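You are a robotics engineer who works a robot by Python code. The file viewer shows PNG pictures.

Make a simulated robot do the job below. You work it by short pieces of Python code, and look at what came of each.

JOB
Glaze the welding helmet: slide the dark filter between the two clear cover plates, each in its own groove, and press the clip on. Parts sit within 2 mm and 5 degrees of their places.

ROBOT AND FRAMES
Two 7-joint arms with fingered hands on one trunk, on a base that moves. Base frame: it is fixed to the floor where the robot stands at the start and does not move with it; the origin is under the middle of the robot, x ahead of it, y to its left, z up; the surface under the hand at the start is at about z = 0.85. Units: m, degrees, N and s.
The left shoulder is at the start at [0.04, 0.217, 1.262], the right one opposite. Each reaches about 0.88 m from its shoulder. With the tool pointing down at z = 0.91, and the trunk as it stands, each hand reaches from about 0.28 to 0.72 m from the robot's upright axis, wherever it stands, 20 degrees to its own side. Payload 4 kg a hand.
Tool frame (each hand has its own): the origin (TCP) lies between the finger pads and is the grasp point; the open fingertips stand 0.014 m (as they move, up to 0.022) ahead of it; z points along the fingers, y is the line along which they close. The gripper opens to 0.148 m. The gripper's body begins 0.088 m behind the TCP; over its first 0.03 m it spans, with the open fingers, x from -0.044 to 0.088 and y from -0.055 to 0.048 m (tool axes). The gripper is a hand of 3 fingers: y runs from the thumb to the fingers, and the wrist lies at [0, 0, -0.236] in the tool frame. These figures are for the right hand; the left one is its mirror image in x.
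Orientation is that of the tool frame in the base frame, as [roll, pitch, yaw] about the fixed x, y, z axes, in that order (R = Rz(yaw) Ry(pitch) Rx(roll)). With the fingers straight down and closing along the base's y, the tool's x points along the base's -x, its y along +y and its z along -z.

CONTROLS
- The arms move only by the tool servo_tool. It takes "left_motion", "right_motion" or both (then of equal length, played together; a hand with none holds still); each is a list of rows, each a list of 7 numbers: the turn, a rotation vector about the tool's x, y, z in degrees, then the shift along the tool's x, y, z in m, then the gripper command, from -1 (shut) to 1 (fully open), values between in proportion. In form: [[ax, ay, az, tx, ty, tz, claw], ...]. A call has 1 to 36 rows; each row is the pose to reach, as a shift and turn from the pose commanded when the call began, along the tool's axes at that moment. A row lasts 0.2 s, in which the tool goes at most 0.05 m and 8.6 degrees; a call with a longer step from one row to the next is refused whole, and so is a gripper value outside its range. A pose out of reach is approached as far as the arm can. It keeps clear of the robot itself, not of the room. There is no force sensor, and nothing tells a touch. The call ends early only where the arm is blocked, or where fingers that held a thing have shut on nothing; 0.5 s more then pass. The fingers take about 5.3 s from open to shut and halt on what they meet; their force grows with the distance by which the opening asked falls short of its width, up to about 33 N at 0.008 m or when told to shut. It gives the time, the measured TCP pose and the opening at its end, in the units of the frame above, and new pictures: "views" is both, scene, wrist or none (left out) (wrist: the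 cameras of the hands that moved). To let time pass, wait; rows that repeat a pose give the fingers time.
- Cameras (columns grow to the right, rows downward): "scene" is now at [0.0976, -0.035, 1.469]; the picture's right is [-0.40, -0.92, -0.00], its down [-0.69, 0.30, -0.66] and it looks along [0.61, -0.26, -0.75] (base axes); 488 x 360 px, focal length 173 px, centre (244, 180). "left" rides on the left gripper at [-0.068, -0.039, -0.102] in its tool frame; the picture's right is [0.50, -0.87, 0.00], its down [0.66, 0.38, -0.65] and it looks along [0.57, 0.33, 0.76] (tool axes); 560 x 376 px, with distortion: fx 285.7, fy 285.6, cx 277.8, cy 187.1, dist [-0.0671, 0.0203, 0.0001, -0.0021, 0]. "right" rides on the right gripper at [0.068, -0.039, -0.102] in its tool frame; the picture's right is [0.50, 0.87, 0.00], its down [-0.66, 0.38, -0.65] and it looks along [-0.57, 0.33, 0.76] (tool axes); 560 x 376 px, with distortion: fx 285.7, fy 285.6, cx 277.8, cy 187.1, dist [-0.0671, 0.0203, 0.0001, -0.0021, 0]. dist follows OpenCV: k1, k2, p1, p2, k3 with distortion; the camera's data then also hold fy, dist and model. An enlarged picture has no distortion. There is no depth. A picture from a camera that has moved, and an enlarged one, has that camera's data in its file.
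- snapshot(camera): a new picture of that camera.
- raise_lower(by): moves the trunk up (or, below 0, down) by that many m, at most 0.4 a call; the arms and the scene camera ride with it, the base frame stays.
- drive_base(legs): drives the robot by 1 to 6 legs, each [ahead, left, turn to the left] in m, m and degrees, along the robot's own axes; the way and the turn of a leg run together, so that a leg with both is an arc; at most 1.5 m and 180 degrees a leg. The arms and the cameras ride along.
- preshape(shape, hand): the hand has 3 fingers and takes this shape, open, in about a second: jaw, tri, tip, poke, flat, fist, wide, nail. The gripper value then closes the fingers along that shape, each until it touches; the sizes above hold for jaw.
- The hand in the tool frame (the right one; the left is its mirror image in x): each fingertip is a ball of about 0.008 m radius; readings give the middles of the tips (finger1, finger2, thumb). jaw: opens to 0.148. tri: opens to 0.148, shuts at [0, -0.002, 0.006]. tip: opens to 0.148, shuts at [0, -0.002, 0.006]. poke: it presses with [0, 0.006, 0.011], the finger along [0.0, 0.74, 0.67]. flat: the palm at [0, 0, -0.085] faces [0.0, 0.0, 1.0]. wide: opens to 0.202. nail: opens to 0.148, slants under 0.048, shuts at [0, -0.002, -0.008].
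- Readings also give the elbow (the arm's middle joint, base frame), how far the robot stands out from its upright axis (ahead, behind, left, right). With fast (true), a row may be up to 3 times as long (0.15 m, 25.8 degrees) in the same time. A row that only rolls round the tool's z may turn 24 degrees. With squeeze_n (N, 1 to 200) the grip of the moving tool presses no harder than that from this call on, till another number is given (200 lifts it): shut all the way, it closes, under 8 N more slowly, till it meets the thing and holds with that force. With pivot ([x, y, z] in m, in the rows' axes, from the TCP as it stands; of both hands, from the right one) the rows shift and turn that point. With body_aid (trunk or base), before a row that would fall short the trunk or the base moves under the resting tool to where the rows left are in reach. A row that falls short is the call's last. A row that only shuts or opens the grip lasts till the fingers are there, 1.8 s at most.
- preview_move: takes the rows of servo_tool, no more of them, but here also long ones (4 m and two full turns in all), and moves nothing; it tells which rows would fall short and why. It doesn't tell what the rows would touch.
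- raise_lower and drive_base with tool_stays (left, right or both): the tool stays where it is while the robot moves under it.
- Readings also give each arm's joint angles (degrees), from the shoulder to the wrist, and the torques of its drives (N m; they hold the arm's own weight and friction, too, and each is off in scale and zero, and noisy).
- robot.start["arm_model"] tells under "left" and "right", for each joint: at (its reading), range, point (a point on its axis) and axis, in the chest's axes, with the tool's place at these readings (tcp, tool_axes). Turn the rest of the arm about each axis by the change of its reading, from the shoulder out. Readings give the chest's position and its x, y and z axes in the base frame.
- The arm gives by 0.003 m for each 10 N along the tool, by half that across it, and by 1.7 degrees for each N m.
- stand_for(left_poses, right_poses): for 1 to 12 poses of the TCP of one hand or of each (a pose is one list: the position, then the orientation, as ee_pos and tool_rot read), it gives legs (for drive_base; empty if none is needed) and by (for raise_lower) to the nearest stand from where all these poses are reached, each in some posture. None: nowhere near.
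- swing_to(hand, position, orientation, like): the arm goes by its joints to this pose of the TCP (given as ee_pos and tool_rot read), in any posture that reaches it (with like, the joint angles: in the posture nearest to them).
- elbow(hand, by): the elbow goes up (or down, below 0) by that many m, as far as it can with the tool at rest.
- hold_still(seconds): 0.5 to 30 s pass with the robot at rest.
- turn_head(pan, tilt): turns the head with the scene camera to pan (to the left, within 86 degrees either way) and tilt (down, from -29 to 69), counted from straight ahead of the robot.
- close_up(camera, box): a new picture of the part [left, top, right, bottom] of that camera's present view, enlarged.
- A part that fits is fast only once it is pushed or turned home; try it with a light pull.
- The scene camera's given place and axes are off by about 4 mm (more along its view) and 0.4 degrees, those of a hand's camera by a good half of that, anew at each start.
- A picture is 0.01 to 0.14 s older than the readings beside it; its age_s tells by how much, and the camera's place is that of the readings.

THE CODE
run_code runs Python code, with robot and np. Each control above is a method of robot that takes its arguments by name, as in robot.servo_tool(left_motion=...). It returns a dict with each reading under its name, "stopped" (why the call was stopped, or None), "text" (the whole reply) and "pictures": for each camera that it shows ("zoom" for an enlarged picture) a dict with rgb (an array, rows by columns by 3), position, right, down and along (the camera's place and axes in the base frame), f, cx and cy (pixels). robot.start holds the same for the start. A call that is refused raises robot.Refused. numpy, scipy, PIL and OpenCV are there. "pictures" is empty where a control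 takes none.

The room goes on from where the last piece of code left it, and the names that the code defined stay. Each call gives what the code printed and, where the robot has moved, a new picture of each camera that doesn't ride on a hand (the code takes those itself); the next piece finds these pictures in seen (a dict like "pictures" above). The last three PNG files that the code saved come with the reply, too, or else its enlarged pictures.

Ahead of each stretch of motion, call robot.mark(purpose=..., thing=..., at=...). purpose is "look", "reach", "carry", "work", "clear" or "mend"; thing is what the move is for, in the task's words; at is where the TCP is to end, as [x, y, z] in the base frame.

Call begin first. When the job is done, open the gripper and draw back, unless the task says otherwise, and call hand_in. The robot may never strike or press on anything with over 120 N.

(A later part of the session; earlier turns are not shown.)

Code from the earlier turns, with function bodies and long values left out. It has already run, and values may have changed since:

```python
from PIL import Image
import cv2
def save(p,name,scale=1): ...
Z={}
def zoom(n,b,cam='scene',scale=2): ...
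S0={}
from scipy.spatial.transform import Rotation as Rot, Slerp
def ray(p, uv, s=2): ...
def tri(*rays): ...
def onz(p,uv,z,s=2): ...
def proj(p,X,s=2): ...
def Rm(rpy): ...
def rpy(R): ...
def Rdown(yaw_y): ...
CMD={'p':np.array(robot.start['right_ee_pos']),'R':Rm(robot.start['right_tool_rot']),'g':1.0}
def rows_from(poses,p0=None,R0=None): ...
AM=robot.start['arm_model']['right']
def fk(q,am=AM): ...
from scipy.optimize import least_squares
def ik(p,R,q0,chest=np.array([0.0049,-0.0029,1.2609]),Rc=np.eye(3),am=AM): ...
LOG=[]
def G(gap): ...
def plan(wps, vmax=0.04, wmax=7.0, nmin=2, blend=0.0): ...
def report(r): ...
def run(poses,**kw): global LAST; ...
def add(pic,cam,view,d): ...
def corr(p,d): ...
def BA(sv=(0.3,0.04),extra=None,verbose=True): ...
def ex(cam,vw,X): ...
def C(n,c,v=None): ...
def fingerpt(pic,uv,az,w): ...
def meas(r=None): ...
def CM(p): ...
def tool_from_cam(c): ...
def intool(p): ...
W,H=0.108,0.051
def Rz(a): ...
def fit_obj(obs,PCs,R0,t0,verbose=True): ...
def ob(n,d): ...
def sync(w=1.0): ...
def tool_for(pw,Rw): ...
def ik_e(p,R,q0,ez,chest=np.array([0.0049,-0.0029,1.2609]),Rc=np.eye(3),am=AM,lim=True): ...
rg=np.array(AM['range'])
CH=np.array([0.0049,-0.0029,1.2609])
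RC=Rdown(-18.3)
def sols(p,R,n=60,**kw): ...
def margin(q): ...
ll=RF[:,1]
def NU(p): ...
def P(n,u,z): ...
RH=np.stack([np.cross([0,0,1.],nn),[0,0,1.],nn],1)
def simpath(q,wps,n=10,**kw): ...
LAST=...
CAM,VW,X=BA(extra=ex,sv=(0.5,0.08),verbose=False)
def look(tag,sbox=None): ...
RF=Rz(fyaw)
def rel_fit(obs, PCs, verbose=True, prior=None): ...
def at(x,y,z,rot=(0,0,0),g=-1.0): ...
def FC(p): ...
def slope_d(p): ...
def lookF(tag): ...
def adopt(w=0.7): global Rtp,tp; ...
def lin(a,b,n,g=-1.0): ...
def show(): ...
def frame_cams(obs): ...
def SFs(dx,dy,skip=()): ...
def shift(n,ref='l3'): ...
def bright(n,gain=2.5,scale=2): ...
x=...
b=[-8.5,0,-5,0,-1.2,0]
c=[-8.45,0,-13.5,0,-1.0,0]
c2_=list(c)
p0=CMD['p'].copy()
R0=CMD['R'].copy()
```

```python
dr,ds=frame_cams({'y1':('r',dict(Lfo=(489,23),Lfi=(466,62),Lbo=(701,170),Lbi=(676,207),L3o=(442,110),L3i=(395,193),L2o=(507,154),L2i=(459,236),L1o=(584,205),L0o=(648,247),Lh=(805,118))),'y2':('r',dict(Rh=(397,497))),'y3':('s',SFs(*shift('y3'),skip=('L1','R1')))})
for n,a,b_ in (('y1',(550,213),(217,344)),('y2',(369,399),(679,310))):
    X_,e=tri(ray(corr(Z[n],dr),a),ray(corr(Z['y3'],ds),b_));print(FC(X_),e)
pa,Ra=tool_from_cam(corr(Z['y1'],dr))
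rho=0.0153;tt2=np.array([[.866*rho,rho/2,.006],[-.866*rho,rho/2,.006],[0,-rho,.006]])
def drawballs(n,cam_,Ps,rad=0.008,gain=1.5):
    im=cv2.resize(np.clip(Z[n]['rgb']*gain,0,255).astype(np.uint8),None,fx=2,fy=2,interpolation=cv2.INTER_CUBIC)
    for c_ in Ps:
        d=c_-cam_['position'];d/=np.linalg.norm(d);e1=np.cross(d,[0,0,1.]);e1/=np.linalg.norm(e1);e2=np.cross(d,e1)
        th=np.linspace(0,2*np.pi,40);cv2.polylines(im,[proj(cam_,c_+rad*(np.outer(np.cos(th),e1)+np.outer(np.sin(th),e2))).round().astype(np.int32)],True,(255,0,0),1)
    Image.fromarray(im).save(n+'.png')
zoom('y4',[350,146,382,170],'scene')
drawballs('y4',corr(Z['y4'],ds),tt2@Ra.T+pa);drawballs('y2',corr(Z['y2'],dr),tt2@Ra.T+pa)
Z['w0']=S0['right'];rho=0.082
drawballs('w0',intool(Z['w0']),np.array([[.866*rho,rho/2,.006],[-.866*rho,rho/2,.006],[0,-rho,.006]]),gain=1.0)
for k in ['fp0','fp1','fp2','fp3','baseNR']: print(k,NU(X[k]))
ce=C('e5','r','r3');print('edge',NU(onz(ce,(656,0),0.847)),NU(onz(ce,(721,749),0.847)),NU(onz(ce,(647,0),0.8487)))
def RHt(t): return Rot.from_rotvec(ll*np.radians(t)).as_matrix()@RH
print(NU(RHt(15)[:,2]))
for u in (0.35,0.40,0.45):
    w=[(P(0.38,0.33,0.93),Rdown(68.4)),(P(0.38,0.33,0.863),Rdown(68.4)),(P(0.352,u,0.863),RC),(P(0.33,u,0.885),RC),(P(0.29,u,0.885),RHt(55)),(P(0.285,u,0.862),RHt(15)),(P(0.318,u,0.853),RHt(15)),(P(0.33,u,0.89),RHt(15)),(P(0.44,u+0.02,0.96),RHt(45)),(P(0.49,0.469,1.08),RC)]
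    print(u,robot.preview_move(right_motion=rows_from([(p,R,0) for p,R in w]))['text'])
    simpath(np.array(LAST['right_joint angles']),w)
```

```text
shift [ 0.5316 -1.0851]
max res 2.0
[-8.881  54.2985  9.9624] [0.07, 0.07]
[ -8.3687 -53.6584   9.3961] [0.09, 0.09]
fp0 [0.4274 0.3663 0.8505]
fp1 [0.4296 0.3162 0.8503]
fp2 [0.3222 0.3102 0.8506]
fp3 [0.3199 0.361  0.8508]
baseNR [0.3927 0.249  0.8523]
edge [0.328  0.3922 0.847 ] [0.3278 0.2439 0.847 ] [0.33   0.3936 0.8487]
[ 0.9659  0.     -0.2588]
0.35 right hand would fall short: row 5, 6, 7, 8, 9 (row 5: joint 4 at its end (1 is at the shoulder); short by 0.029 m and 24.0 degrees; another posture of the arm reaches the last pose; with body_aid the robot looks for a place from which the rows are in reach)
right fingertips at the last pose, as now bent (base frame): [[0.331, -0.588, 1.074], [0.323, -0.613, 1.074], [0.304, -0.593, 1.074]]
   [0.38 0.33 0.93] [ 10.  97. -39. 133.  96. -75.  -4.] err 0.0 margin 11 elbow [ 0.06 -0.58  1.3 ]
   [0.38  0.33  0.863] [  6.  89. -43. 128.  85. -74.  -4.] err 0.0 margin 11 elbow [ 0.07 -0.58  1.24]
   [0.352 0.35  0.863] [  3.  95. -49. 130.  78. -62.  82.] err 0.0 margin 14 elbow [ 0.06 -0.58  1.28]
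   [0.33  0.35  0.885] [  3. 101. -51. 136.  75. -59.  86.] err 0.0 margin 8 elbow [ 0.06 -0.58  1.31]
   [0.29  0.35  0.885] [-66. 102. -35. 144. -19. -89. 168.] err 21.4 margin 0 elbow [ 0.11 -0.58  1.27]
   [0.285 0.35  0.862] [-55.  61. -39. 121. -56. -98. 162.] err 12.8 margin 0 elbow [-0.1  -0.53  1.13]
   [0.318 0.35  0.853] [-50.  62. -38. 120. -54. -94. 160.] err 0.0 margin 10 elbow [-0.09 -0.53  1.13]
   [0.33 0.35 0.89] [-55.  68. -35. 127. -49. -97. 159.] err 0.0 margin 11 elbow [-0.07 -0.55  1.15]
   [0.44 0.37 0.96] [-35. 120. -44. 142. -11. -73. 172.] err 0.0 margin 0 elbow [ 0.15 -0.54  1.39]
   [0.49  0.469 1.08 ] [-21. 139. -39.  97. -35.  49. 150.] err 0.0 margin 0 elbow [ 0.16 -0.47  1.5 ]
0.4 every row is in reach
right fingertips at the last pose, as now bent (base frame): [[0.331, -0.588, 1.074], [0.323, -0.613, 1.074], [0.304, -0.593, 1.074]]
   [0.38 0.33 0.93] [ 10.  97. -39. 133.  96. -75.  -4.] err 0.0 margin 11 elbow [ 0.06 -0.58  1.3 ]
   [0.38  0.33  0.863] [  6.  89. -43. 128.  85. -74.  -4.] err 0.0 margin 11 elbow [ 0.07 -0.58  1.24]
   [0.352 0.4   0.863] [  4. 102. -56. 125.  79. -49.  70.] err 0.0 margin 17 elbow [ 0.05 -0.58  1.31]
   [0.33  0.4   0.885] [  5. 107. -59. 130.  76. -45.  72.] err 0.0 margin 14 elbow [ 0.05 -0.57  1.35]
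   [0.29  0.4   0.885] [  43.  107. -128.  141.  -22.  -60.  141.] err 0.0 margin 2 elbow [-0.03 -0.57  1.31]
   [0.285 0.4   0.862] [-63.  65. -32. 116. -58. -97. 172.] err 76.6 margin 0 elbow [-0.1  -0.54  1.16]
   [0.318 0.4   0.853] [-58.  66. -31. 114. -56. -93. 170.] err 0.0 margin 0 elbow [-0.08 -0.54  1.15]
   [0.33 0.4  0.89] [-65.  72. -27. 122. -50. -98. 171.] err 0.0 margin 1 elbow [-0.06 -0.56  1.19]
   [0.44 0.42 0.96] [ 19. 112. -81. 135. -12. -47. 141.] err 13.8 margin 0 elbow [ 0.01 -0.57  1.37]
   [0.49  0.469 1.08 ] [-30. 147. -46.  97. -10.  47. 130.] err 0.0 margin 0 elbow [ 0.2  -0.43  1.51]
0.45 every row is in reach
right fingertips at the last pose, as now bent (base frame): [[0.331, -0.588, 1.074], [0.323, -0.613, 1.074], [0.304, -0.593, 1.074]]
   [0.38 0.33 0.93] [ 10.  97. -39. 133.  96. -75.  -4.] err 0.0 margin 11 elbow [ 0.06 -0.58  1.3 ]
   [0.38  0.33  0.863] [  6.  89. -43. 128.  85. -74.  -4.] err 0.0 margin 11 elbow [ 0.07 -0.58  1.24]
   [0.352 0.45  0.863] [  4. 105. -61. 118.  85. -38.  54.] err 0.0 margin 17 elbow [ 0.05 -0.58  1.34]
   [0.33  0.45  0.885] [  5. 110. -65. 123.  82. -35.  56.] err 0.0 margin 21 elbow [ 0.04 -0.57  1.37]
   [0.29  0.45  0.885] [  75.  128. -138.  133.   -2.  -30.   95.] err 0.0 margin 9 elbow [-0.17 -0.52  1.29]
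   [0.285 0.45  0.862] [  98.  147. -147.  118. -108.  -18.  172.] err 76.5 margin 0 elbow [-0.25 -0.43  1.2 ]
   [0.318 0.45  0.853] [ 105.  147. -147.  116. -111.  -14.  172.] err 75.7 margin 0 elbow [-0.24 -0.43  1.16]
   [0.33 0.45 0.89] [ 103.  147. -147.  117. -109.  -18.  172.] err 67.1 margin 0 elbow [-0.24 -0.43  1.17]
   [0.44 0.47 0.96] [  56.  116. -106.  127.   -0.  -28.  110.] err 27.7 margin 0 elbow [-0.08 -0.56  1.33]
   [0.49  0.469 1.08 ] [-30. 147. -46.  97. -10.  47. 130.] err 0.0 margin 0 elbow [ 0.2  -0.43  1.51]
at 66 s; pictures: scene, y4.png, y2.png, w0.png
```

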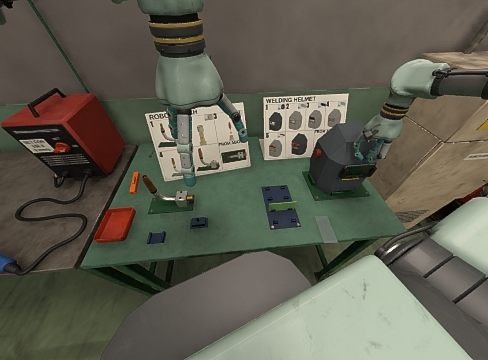

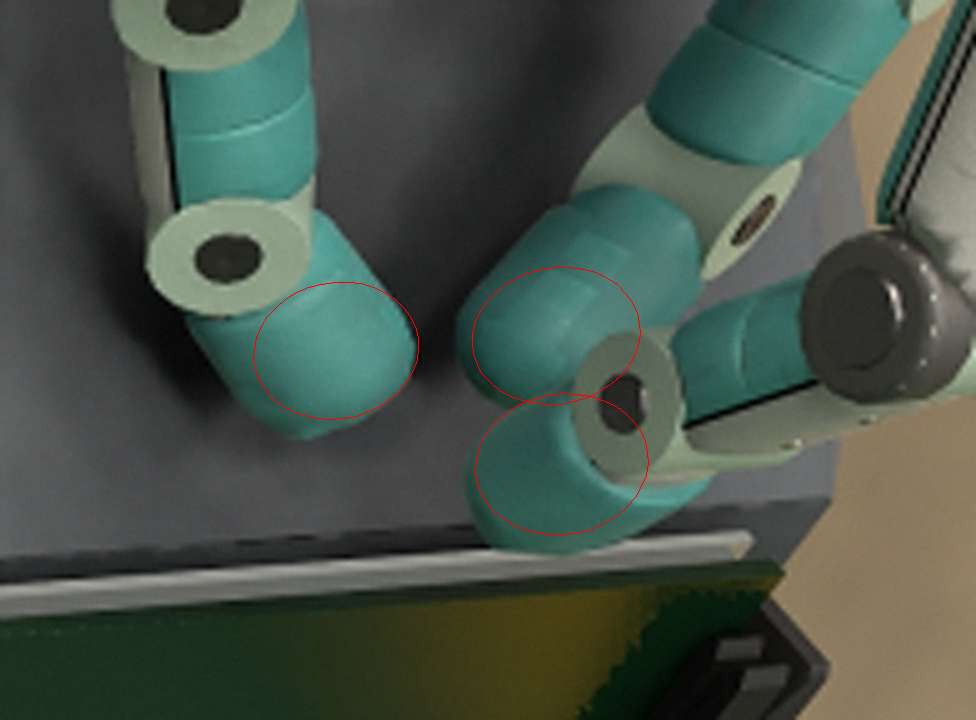

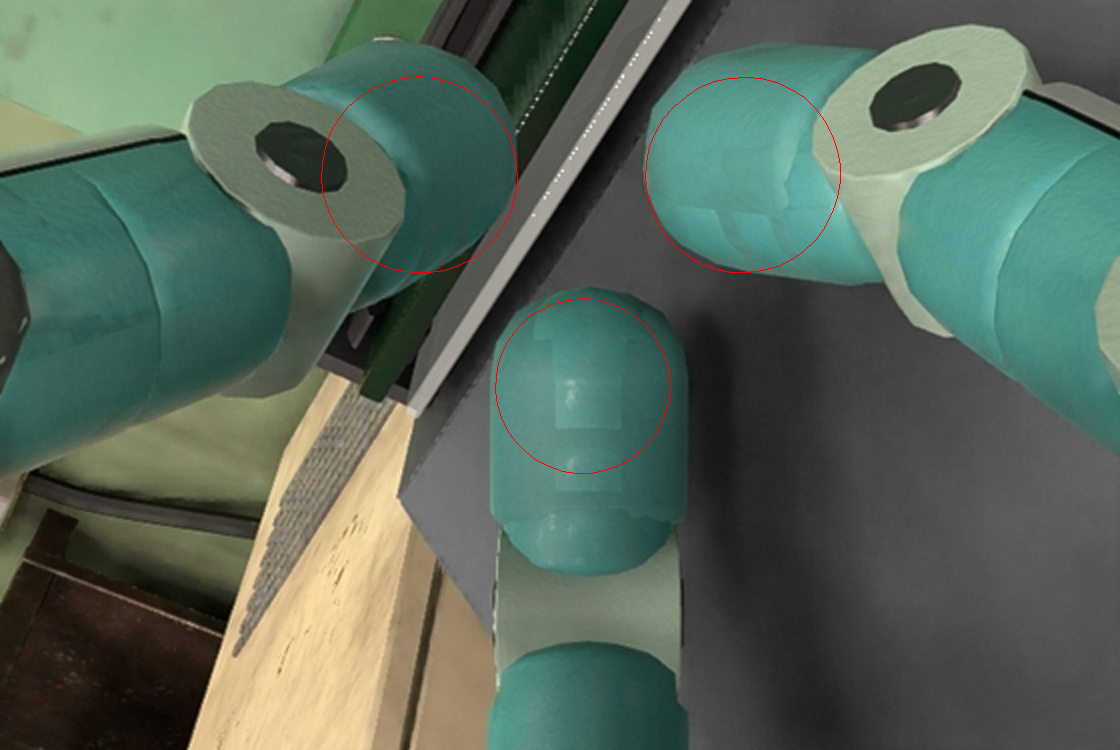

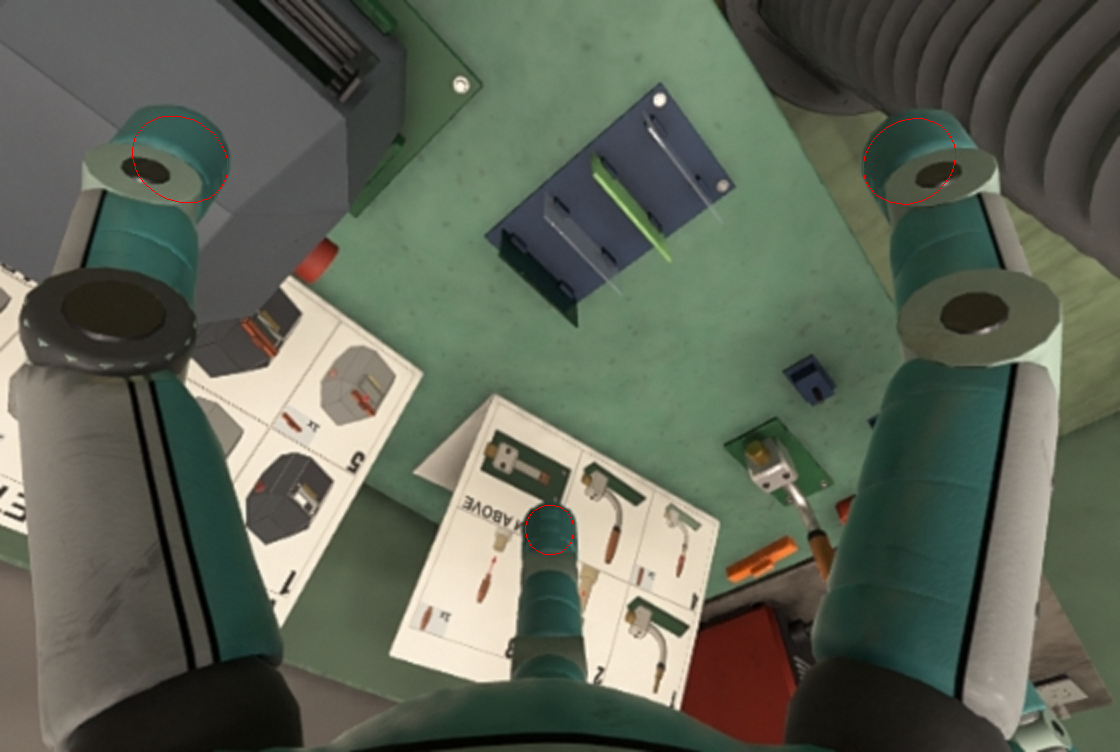

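```python
def jac(q,am=AM):
    R=np.eye(3);t=np.zeros(3);A=[];Cs=[]
    for i in range(7):
        a=np.array(am['axis'][i]);a=a/np.linalg.norm(a);c=np.array(am['point'][i])
        A.append(R@a);Cs.append(R@c+t)
        th=np.radians(q[i]-am['at'][i]);K=np.array([[0,-a[2],a[1]],[a[2],0,-a[0]],[-a[1],a[0],0]]);Ri=np.eye(3)+np.sin(th)*K+(1-np.cos(th))*K@K
        t=R@(c-Ri@c)+t;R=R@Ri
    p=R@np.array(am['tcp'])+t;A=np.array(A)
    return p,R@np.array(am['tool_axes']).T,np.vstack([np.cross(A,p-np.array(Cs)).T,A.T*0.3]),Cs
mid=rg.mean(1);half=(rg[:,1]-rg[:,0])/2
def track(q,wps,base=(0,0,0,0),n=8,k=1.5,verbose=False):
    Rb=Rz(base[2]);tb=P(base[0],base[1],base[3])
    p,R,_,_=jac(q);mm=999;em=0;tv=0;sm=9
    for pt_,Rt_ in wps:
        pt_=Rb.T@(pt_-tb)-CH;Rt_=Rb.T@Rt_
        rv=Rot.from_matrix(Rt_@R.T).as_rotvec()
        for s in np.linspace(1/n,1,n):
            pd=p+(pt_-p)*s;Rd=Rot.from_rotvec(rv*s).as_matrix()@R;q0=q.copy()
            for it in range(4):
                pp,RR,J,Cs=jac(q);e=np.r_[pd-pp,0.3*Rot.from_matrix(Rd@RR.T).as_rotvec()]
                Ji=J.T@np.linalg.inv(J@J.T+1e-5*np.eye(6))
                q=np.clip(q+np.degrees(Ji@e)-(np.eye(7)-Ji@J)@(k*((q-mid)/half)**5),rg[:,0],rg[:,1])
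            em=max(em,np.linalg.norm(e)*1000);mm=min(mm,margin(q));tv+=np.abs(q-q0).max();sm=min(sm,np.linalg.svd(J)[1][-1])
        p,R=pt_,Rt_
        if verbose: print('  ',q.round(0),'elbow',NU(Rb@(Cs[3]+CH)+tb).round(2),'wrist(chest)',Cs[5].round(2))
    return q,round(mm),round(em,1),round(tv),round(sm,3)
res=[]
for u in (0.36,0.40):
 for dn in (0,-0.06,-0.12,-0.2):
  for du in (-0.06,0,0.1,0.2):
   for dh in (0,-18):
    for dz in (0,0.06):
        w=[(P(0.33,u,0.885),RC),(P(0.29,u,0.885),RHt(55)),(P(0.285,u,0.862),RHt(15)),(P(0.318,u,0.853),RHt(15)),(P(0.36,u,0.92),RHt(20)),(P(0.42,u,0.96),RC)]
        q,*m=track(np.array([3,95,-49,130,78,-62,82.]),w,(dn,du,dh,dz),n=6)
        q2,*m2=track(q,[(P(0.45,0.45,1.08),RC),(P(0.515,0.469,1.07),RC)],(dn,du,dh,dz),n=5)
        res.append((u,dn,du,dh,dz,m,m2))
res=[r_ for r_ in res if r_[5][1]<2]
for r_ in sorted(res,key=lambda r_:-r_[5][0])[:25]: print(r_)
print()
for r_ in res:
    if r_[1:4]==(0,0,0): print(r_)
print()
for r_ in sorted([r_ for r_ in res if r_[6][1]<2],key=lambda r_:-min(r_[5][0],r_[6][0]))[:15]: print(r_)
```

```text
(0.4, -0.2, -0.06, -18, 0.06, [22, np.float64(0.2), 338, np.float64(0.027)], [0, np.float64(1332.9), 448, np.float64(0.01)])
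(0.36, -0.2, -0.06, -18, 0.06, [21, np.float64(0.0), 334, np.float64(0.049)], [0, np.float64(1276.0), 469, np.float64(0.006)])
(0.4, -0.2, -0.06, -18, 0, [21, np.float64(0.0), 332, np.float64(0.041)], [0, np.float64(1392.8), 1174, np.float64(0.0)])
(0.36, -0.2, -0.06, -18, 0, [20, np.float64(0.0), 329, np.float64(0.058)], [0, np.float64(951.4), 1112, np.float64(0.003)])
(0.36, -0.2, 0, 0, 0.06, [20, np.float64(0.0), 375, np.float64(0.066)], [0, np.float64(886.8), 343, np.float64(0.008)])
(0.4, -0.12, -0.06, -18, 0.06, [20, np.float64(0.0), 332, np.float64(0.074)], [0, np.float64(73.9), 113, np.float64(0.009)])
(0.4, -0.2, 0, -18, 0.06, [20, np.float64(0.0), 336, np.float64(0.057)], [0, np.float64(1003.6), 526, np.float64(0.007)])
(0.36, -0.12, -0.06, -18, 0.06, [19, np.float64(0.0), 338, np.float64(0.073)], [0, np.float64(57.0), 118, np.float64(0.009)])
(0.36, -0.2, 0, -18, 0.06, [19, np.float64(0.0), 350, np.float64(0.067)], [0, np.float64(1343.1), 425, np.float64(0.004)])
(0.4, -0.12, -0.06, -18, 0, [19, np.float64(0.0), 374, np.float64(0.039)], [0, np.float64(103.1), 143, np.float64(0.006)])
(0.4, -0.2, 0, -18, 0, [19, np.float64(0.0), 331, np.float64(0.064)], [0, np.float64(1655.0), 909, np.float64(0.0)])
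(0.4, -0.2, 0.1, 0, 0.06, [19, np.float64(0.0), 353, np.float64(0.074)], [32, np.float64(0.0), 54, np.float64(0.036)])
(0.36, -0.12, -0.06, -18, 0, [18, np.float64(0.0), 350, np.float64(0.065)], [0, np.float64(37.1), 127, np.float64(0.005)])
(0.36, -0.2, 0, -18, 0, [18, np.float64(0.0), 343, np.float64(0.07)], [0, np.float64(691.5), 523, np.float64(0.013)])
(0.36, -0.2, 0.1, 0, 0.06, [18, np.float64(0.0), 346, np.float64(0.073)], [32, np.float64(0.0), 53, np.float64(0.035)])
(0.4, -0.12, 0, -18, 0.06, [18, np.float64(0.0), 344, np.float64(0.069)], [16, np.float64(0.1), 64, np.float64(0.011)])
(0.4, -0.2, 0.1, -18, 0.06, [18, np.float64(0.0), 380, np.float64(0.051)], [0, np.float64(182.1), 209, np.float64(0.009)])
(0.36, -0.06, -0.06, -18, 0.06, [17, np.float64(1.1), 458, np.float64(0.024)], [37, np.float64(0.0), 48, np.float64(0.057)])
(0.36, -0.12, 0, -18, 0.06, [17, np.float64(0.0), 367, np.float64(0.048)], [16, np.float64(0.1), 65, np.float64(0.011)])
(0.36, -0.2, 0.1, -18, 0.06, [17, np.float64(0.0), 382, np.float64(0.059)], [0, np.float64(299.6), 205, np.float64(0.001)])
(0.36, -0.2, 0.2, 0, 0.06, [17, np.float64(0.0), 333, np.float64(0.072)], [27, np.float64(0.0), 47, np.float64(0.059)])
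(0.4, -0.2, 0.1, -18, 0, [17, np.float64(0.0), 366, np.float64(0.069)], [0, np.float64(1234.8), 563, np.float64(0.002)])
(0.4, -0.2, 0.2, 0, 0.06, [17, np.float64(0.0), 338, np.float64(0.072)], [29, np.float64(0.0), 47, np.float64(0.06)])
(0.36, -0.2, 0.1, -18, 0, [16, np.float64(0.0), 372, np.float64(0.069)], [0, np.float64(898.5), 514, np.float64(0.002)])
(0.4, -0.12, 0, -18, 0, [16, np.float64(0.0), 350, np.float64(0.071)], [11, np.float64(0.3), 71, np.float64(0.005)])


(0.4, -0.2, 0.1, 0, 0.06, [19, np.float64(0.0), 353, np.float64(0.074)], [32, np.float64(0.0), 54, np.float64(0.036)])
(0.36, -0.2, 0.1, 0, 0.06, [18, np.float64(0.0), 346, np.float64(0.073)], [32, np.float64(0.0), 53, np.float64(0.035)])
(0.36, -0.06, -0.06, -18, 0.06, [17, np.float64(1.1), 458, np.float64(0.024)], [37, np.float64(0.0), 48, np.float64(0.057)])
(0.36, -0.2, 0.2, 0, 0.06, [17, np.float64(0.0), 333, np.float64(0.072)], [27, np.float64(0.0), 47, np.float64(0.059)])
(0.4, -0.2, 0.2, 0, 0.06, [17, np.float64(0.0), 338, np.float64(0.072)], [29, np.float64(0.0), 47, np.float64(0.06)])
(0.36, -0.12, 0, -18, 0.06, [17, np.float64(0.0), 367, np.float64(0.048)], [16, np.float64(0.1), 65, np.float64(0.011)])
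(0.4, -0.12, 0, -18, 0.06, [18, np.float64(0.0), 344, np.float64(0.069)], [16, np.float64(0.1), 64, np.float64(0.011)])
(0.4, -0.12, 0.1, -18, 0.06, [16, np.float64(0.0), 386, np.float64(0.051)], [30, np.float64(0.0), 47, np.float64(0.062)])
(0.36, -0.12, 0.1, -18, 0.06, [15, np.float64(0.0), 378, np.float64(0.071)], [28, np.float64(0.0), 47, np.float64(0.061)])
(0.4, -0.12, 0.2, -18, 0.06, [14, np.float64(0.0), 367, np.float64(0.07)], [26, np.float64(0.0), 45, np.float64(0.076)])
(0.36, -0.06, 0, -18, 0.06, [13, np.float64(0.0), 425, np.float64(0.026)], [34, np.float64(0.0), 43, np.float64(0.083)])
(0.36, -0.12, 0.2, -18, 0.06, [13, np.float64(0.0), 361, np.float64(0.07)], [24, np.float64(0.0), 45, np.float64(0.074)])
(0.36, -0.06, -0.06, -18, 0, [12, np.float64(0.0), 400, np.float64(0.05)], [25, np.float64(0.0), 51, np.float64(0.054)])
(0.4, 0, 0, -18, 0.06, [12, np.float64(0.0), 381, np.float64(0.063)], [35, np.float64(0.0), 41, np.float64(0.093)])
(0.36, -0.12, 0, -18, 0, [12, np.float64(0.0), 365, np.float64(0.062)], [11, np.float64(0.3), 72, np.float64(0.005)])
at 66 s; pictures: none, as the robot has not moved
```

```python
xs=np.linspace(1,-1.2,440);ys=np.linspace(1.1,-1.3,480)
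GXx,GYy=np.meshgrid(xs,ys,indexing='ij');Pw=np.stack([GXx.ravel(),GYy.ravel(),np.zeros(GXx.size)],1)
ims=[]
for p in (S0['left'],LAST['pictures']['right'],LOG[6][1]['pictures']['right'],S0['scene']):
    uv=proj(p,Pw,1).astype(np.float32);d=(Pw-p['position']);ok=(d@p['along'])/np.linalg.norm(d,axis=1)>0.45;uv[~ok]=-10
    im=cv2.remap(p['rgb'],uv[:,0].reshape(GXx.shape),uv[:,1].reshape(GXx.shape),cv2.INTER_LINEAR)
    for c_,col in ((np.zeros(3),(255,0,0)),(P(-0.18,0.1,0),(0,0,255)),(P(0,-0.5,0),(255,255,0))):
        cv2.circle(im,(int((1.1-c_[1])*200),int((1-c_[0])*200)),55,col,1)
    ims.append(im)
Image.fromarray(np.vstack([np.hstack(ims[:2]),np.hstack(ims[2:])])).save('map.png')
save(LAST['pictures']['right'],'w.png',2)
```

```text
at 66 s; pictures: map.png, w.png
```

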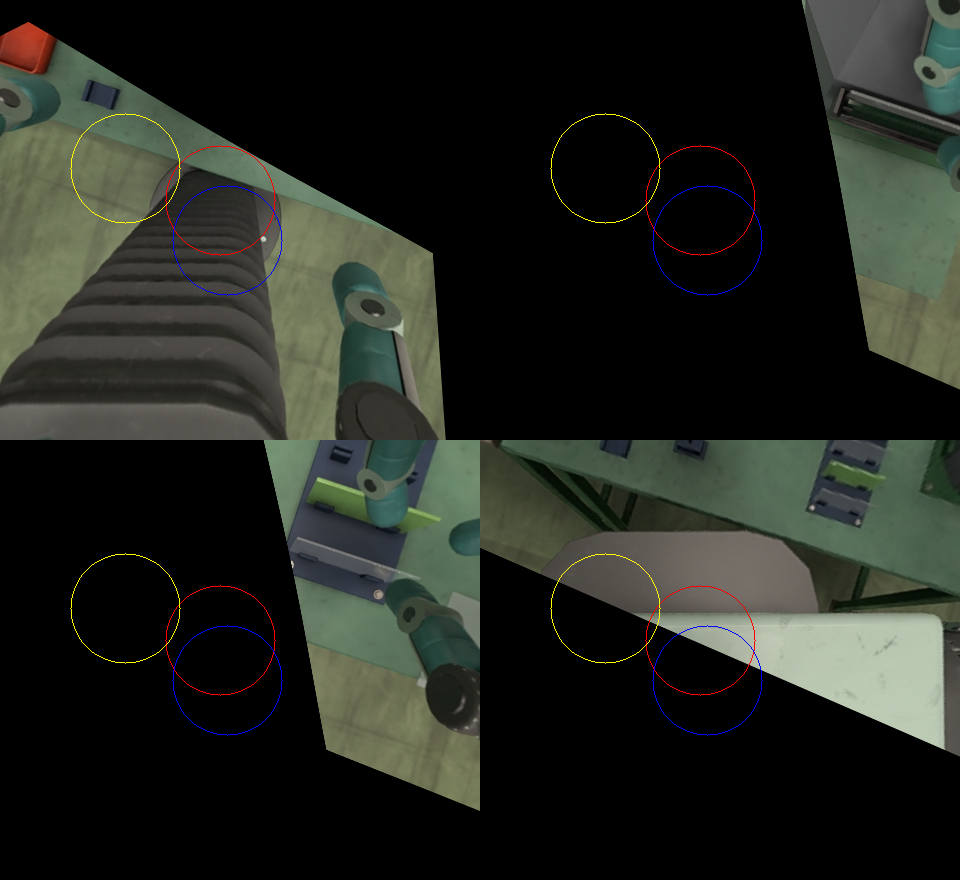

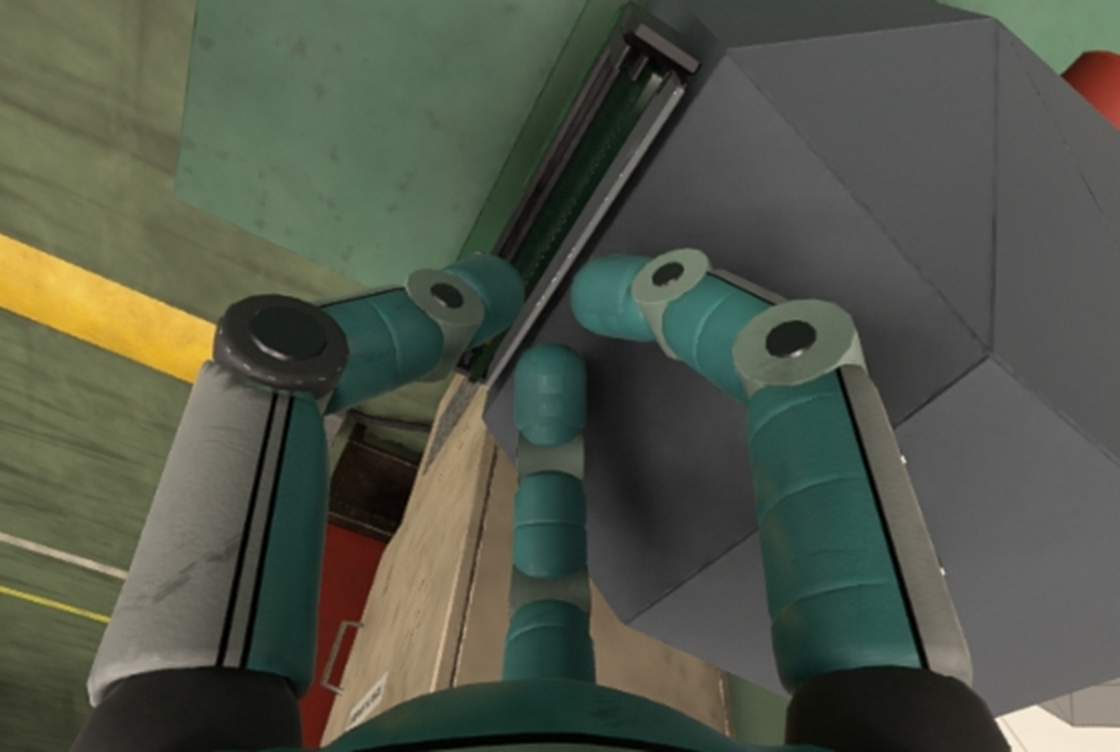

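```python
fc=np.mean([X[f'fp{i}'] for i in range(4)],0)
RD=Rdown(68.7);tg=fc+0.0105*RD[:,1]-0.005*RD[:,0];tg[2]=0.870
robot.mark(purpose='mend',thing='clear cover plate',at=list(map(float,tg)))
p0=CMD['p']
ps=plan([(p0+RF@[-0.05,0.02,0.005],Rdown(-5),G(0.025)),(tg+[0,0,0.10],Rdown(55),G(0.078)),(tg+[0,0,0.02],RD,G(0.078))],vmax=0.03,wmax=8,blend=1.2)+[(tg+[0,0,h],RD,G(0.078)) for h in (0.008,0.002,0)]
print(len(ps),robot.preview_move(right_motion=rows_from(ps))['text'])
r=run(ps);sync(0)
Z['A1']=r['pictures']['right'];save(Z['A1'],'A1.png',2)
zoom('A2',[150,30,410,270],'right')
zoom('A3',[298,204,358,248],'scene')
```

```text
17 every row is in reach
right fingertips at the last pose, as now bent (base frame): [[0.251, -0.418, 0.863], [0.275, -0.428, 0.863], [0.254, -0.445, 0.863]]
stopped None
t 70.8
right_ee_pos [0.259, -0.4297, 0.8696]
right_tool_rot [-179.9, -0.1, 158.4]
right_finger_gap 0.0776
right_fingertips [[0.041, 0.0229, 0.0055], [-0.0416, 0.0231, 0.0056], [0.0, -0.0469, 0.0062]]
right_joint angles [15.5, 89.5, -50.8, 129.2, 86.4, -75.2, -2.0]
right_joint torques [5.82, 13.71, 5.96, -0.05, 0.15, 0.06, -0.05]
right_elbow [0.0627, -0.581, 1.2417]
chest position [0.0035, -0.0028, 1.2633]
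cmd [ 0.258 -0.431  0.87 ] [180.    0.  158.7]
cam in tool [ 0.0679 -0.0411 -0.1018]
cam-pose minus cmd [ 0.7935 -0.6383  0.1096] [-0.0467  0.0421 -0.2789]
at 71 s; pictures: scene, A1.png, A2.png, A3.png
```

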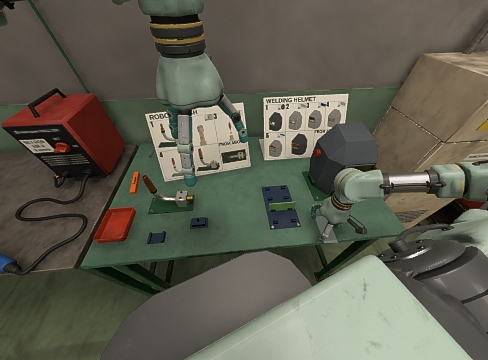

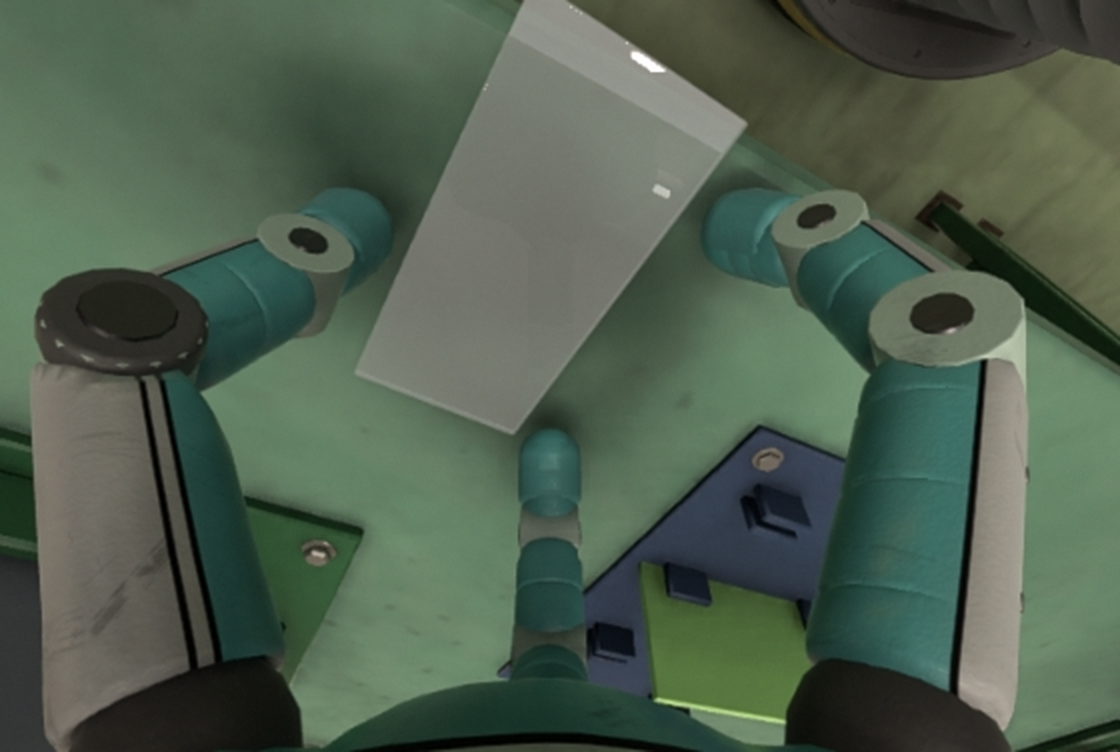

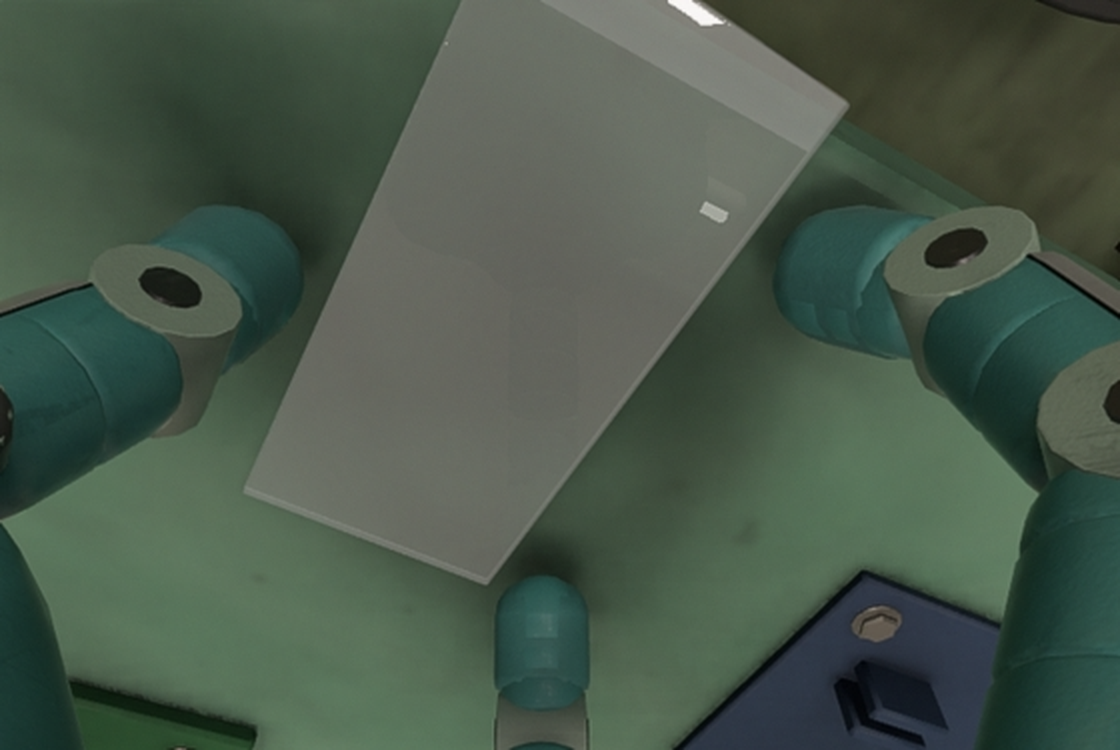

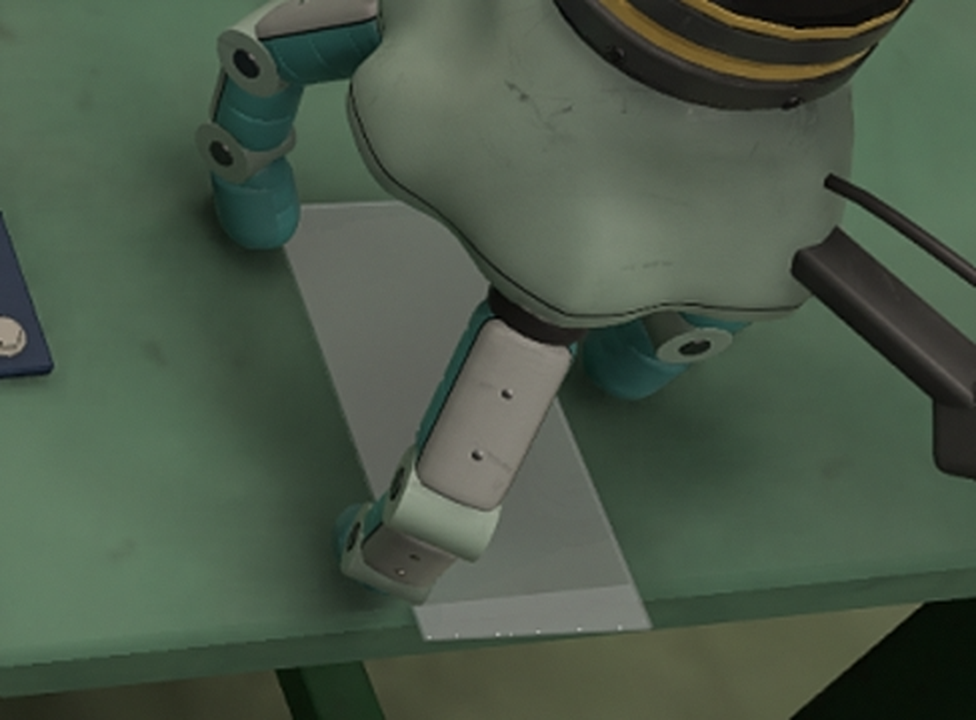

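```python
PF={'mm':[-W/2,-H/2,0],'mp':[-W/2,H/2,0],'pp':[W/2,H/2,0],'pm':[W/2,-H/2,0]}
tf,Rtf=fit_obj(ob('A2',{'mm':(244,491),'mp':(487,582),'pp':(850,104)}),PF,np.eye(3),np.array([0,0,0.0]))
def flatfit(n,d):
    pa,Ra=tool_from_cam(C(n,'r'));cc=intool(Z[n]);zt=Ra.T@[0,0,-1.]
    R0=Rot.from_rotvec(np.cross([0,0,1.],zt)).as_matrix()
    def f(x): return np.concatenate([proj(cc,R0@Rz(x[3])@PF[k]+x[:3]/1000)[0]-uv for k,uv in d.items()])
    s=least_squares(f,[0,-10,15,0]);print('flat',s.x.round(2),s.fun.round(1))
    for k in PF: print(k,NU(pa+Ra@(R0@Rz(s.x[3])@PF[k]+s.x[:3]/1000)))
    return s.x
xf=flatfit('A2',{'mm':(244,491),'mp':(487,582),'pp':(850,104)})
print(onz(C('h1','r'),(612,376),0.9085)-onz(C('h1','r'),(638,392),0.9085))
```

```text
x [ 4.64 -8.92 22.31  1.76 -2.56  0.83] sd [0.46 1.82 3.26 2.23 4.16 2.03] res [ 0.  0. -0. -0.  0. -0.]
flat [  4.46 -10.13  20.15  -0.46] [-0.2 -0.8  0.5  0.9 -0.2  0. ]
mm [0.4289 0.3666 0.85  ]
mp [0.4314 0.3156 0.85  ]
pp [0.3236 0.3103 0.85  ]
pm [0.321  0.3612 0.85  ]
[-0.0017  0.0005  0.    ]
at 71 s; pictures: none, as the robot has not moved
```

```python
p0=CMD['p'].copy();p1=p0+[0,0,-0.0072]
r=run([(p0+[0,0,-0.004],RD,G(0.078)),(p0+[0,0,-0.0065],RD,G(0.078)),(p1,RD,G(0.078)),(p1,RD,G(0.060)),(p1,RD,G(0.060))],squeeze_n=2.5);sync(0)
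zoom('B2',[150,30,410,270],'right')
zoom('B3',[298,204,358,248],'scene')
zoom('B4',[230,170,320,230],'right')
```

```text
stopped None
t 73.5
right_ee_pos [0.2608, -0.4292, 0.8655]
right_tool_rot [180.0, -0.2, 158.4]
right_finger_gap 0.0587
right_fingertips [[0.0331, 0.0204, 0.0054], [-0.0331, 0.0193, 0.0052], [-0.0004, -0.0339, 0.0051]]
right_joint angles [15.3, 88.7, -50.9, 128.4, 86.2, -75.1, -2.4]
right_joint torques [4.63, 13.2, 4.61, -1.03, -0.29, -0.27, 0.01]
right_elbow [0.0665, -0.5812, 1.2348]
chest position [0.0036, -0.0015, 1.2609]
cmd [ 0.258  -0.431   0.8628] [180.    0.  158.7]
cam in tool [ 0.0686 -0.041  -0.0984]
cam-pose minus cmd [ 1.6716  0.2939 -0.3995] [ 0.1628  0.2274 -0.3083]
at 74 s; pictures: scene, B2.png, B3.png, B4.png
```

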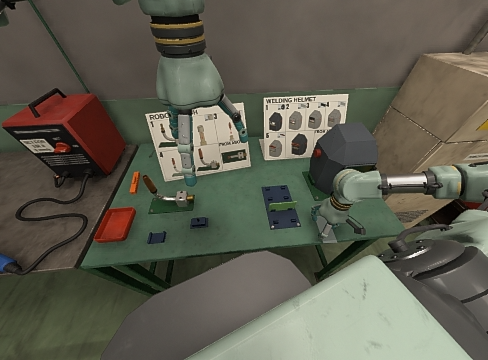

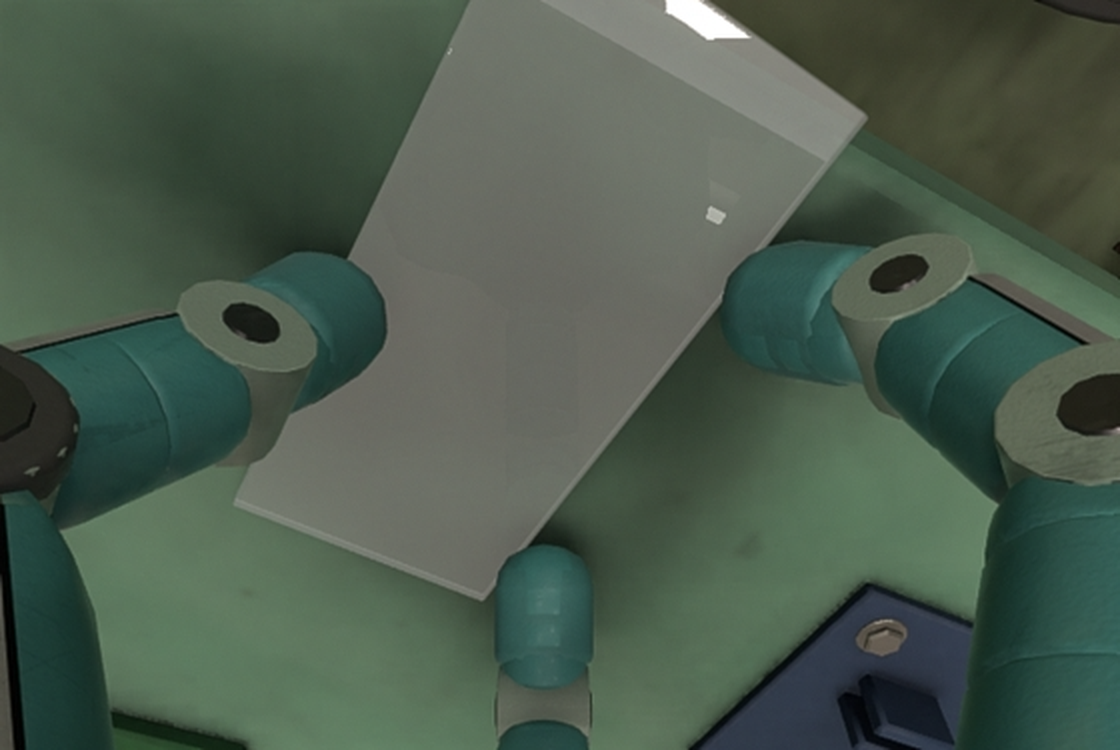

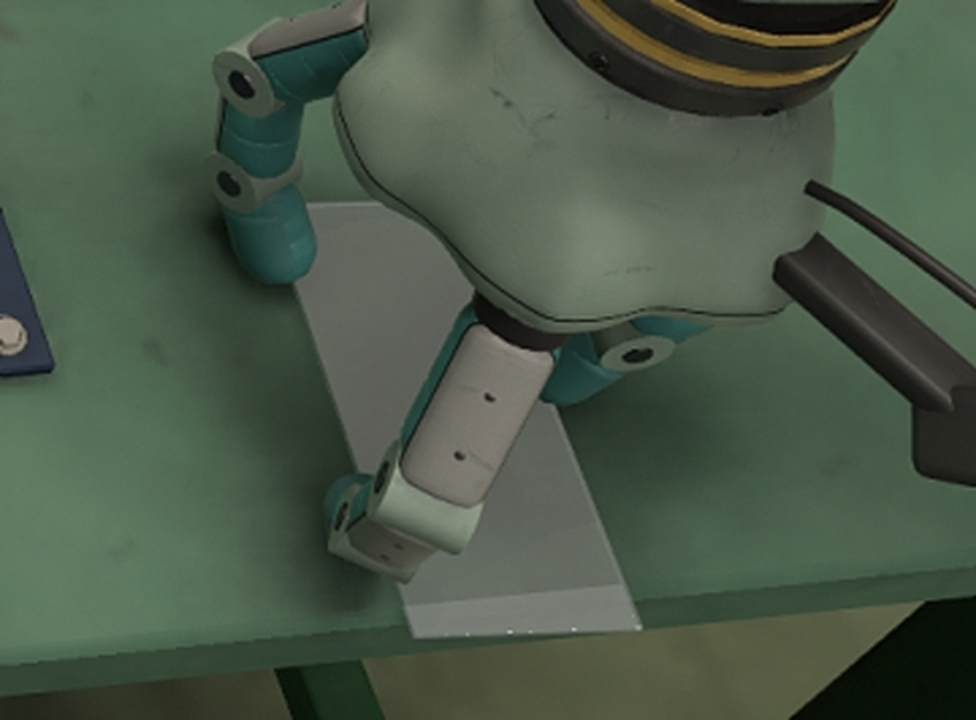

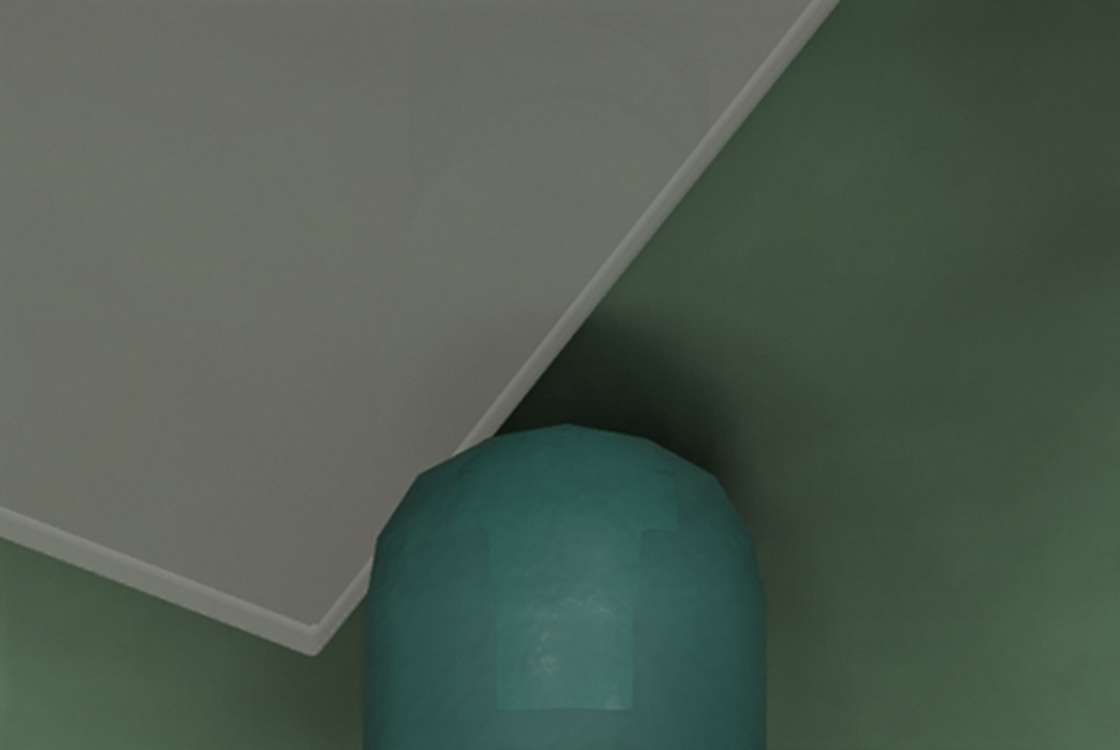

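```python
xf=flatfit('B2',{'mm':(234,504),'mp':(482,599),'pp':(868,117)})
```

```text
flat [  5.31 -10.05  14.99   0.57] [-0.7 -0.8  1.2  0.7 -0.3  0.2]
mm [0.428  0.3662 0.8474]
mp [0.4315 0.3153 0.8474]
pp [0.3237 0.308  0.8474]
pm [0.3203 0.3589 0.8474]
at 74 s; pictures: none, as the robot has not moved
```

```python
zoom('B5',[150,90,250,180],'right');bright('B5',1.6)
zoom('B6',[324,219,346,235],'scene');bright('B6',1.6)
zoom('B7',[310,85,400,160],'right');bright('B7',1.6)
```

```text
at 74 s; pictures: B5.png, B6.png, B7.png
```

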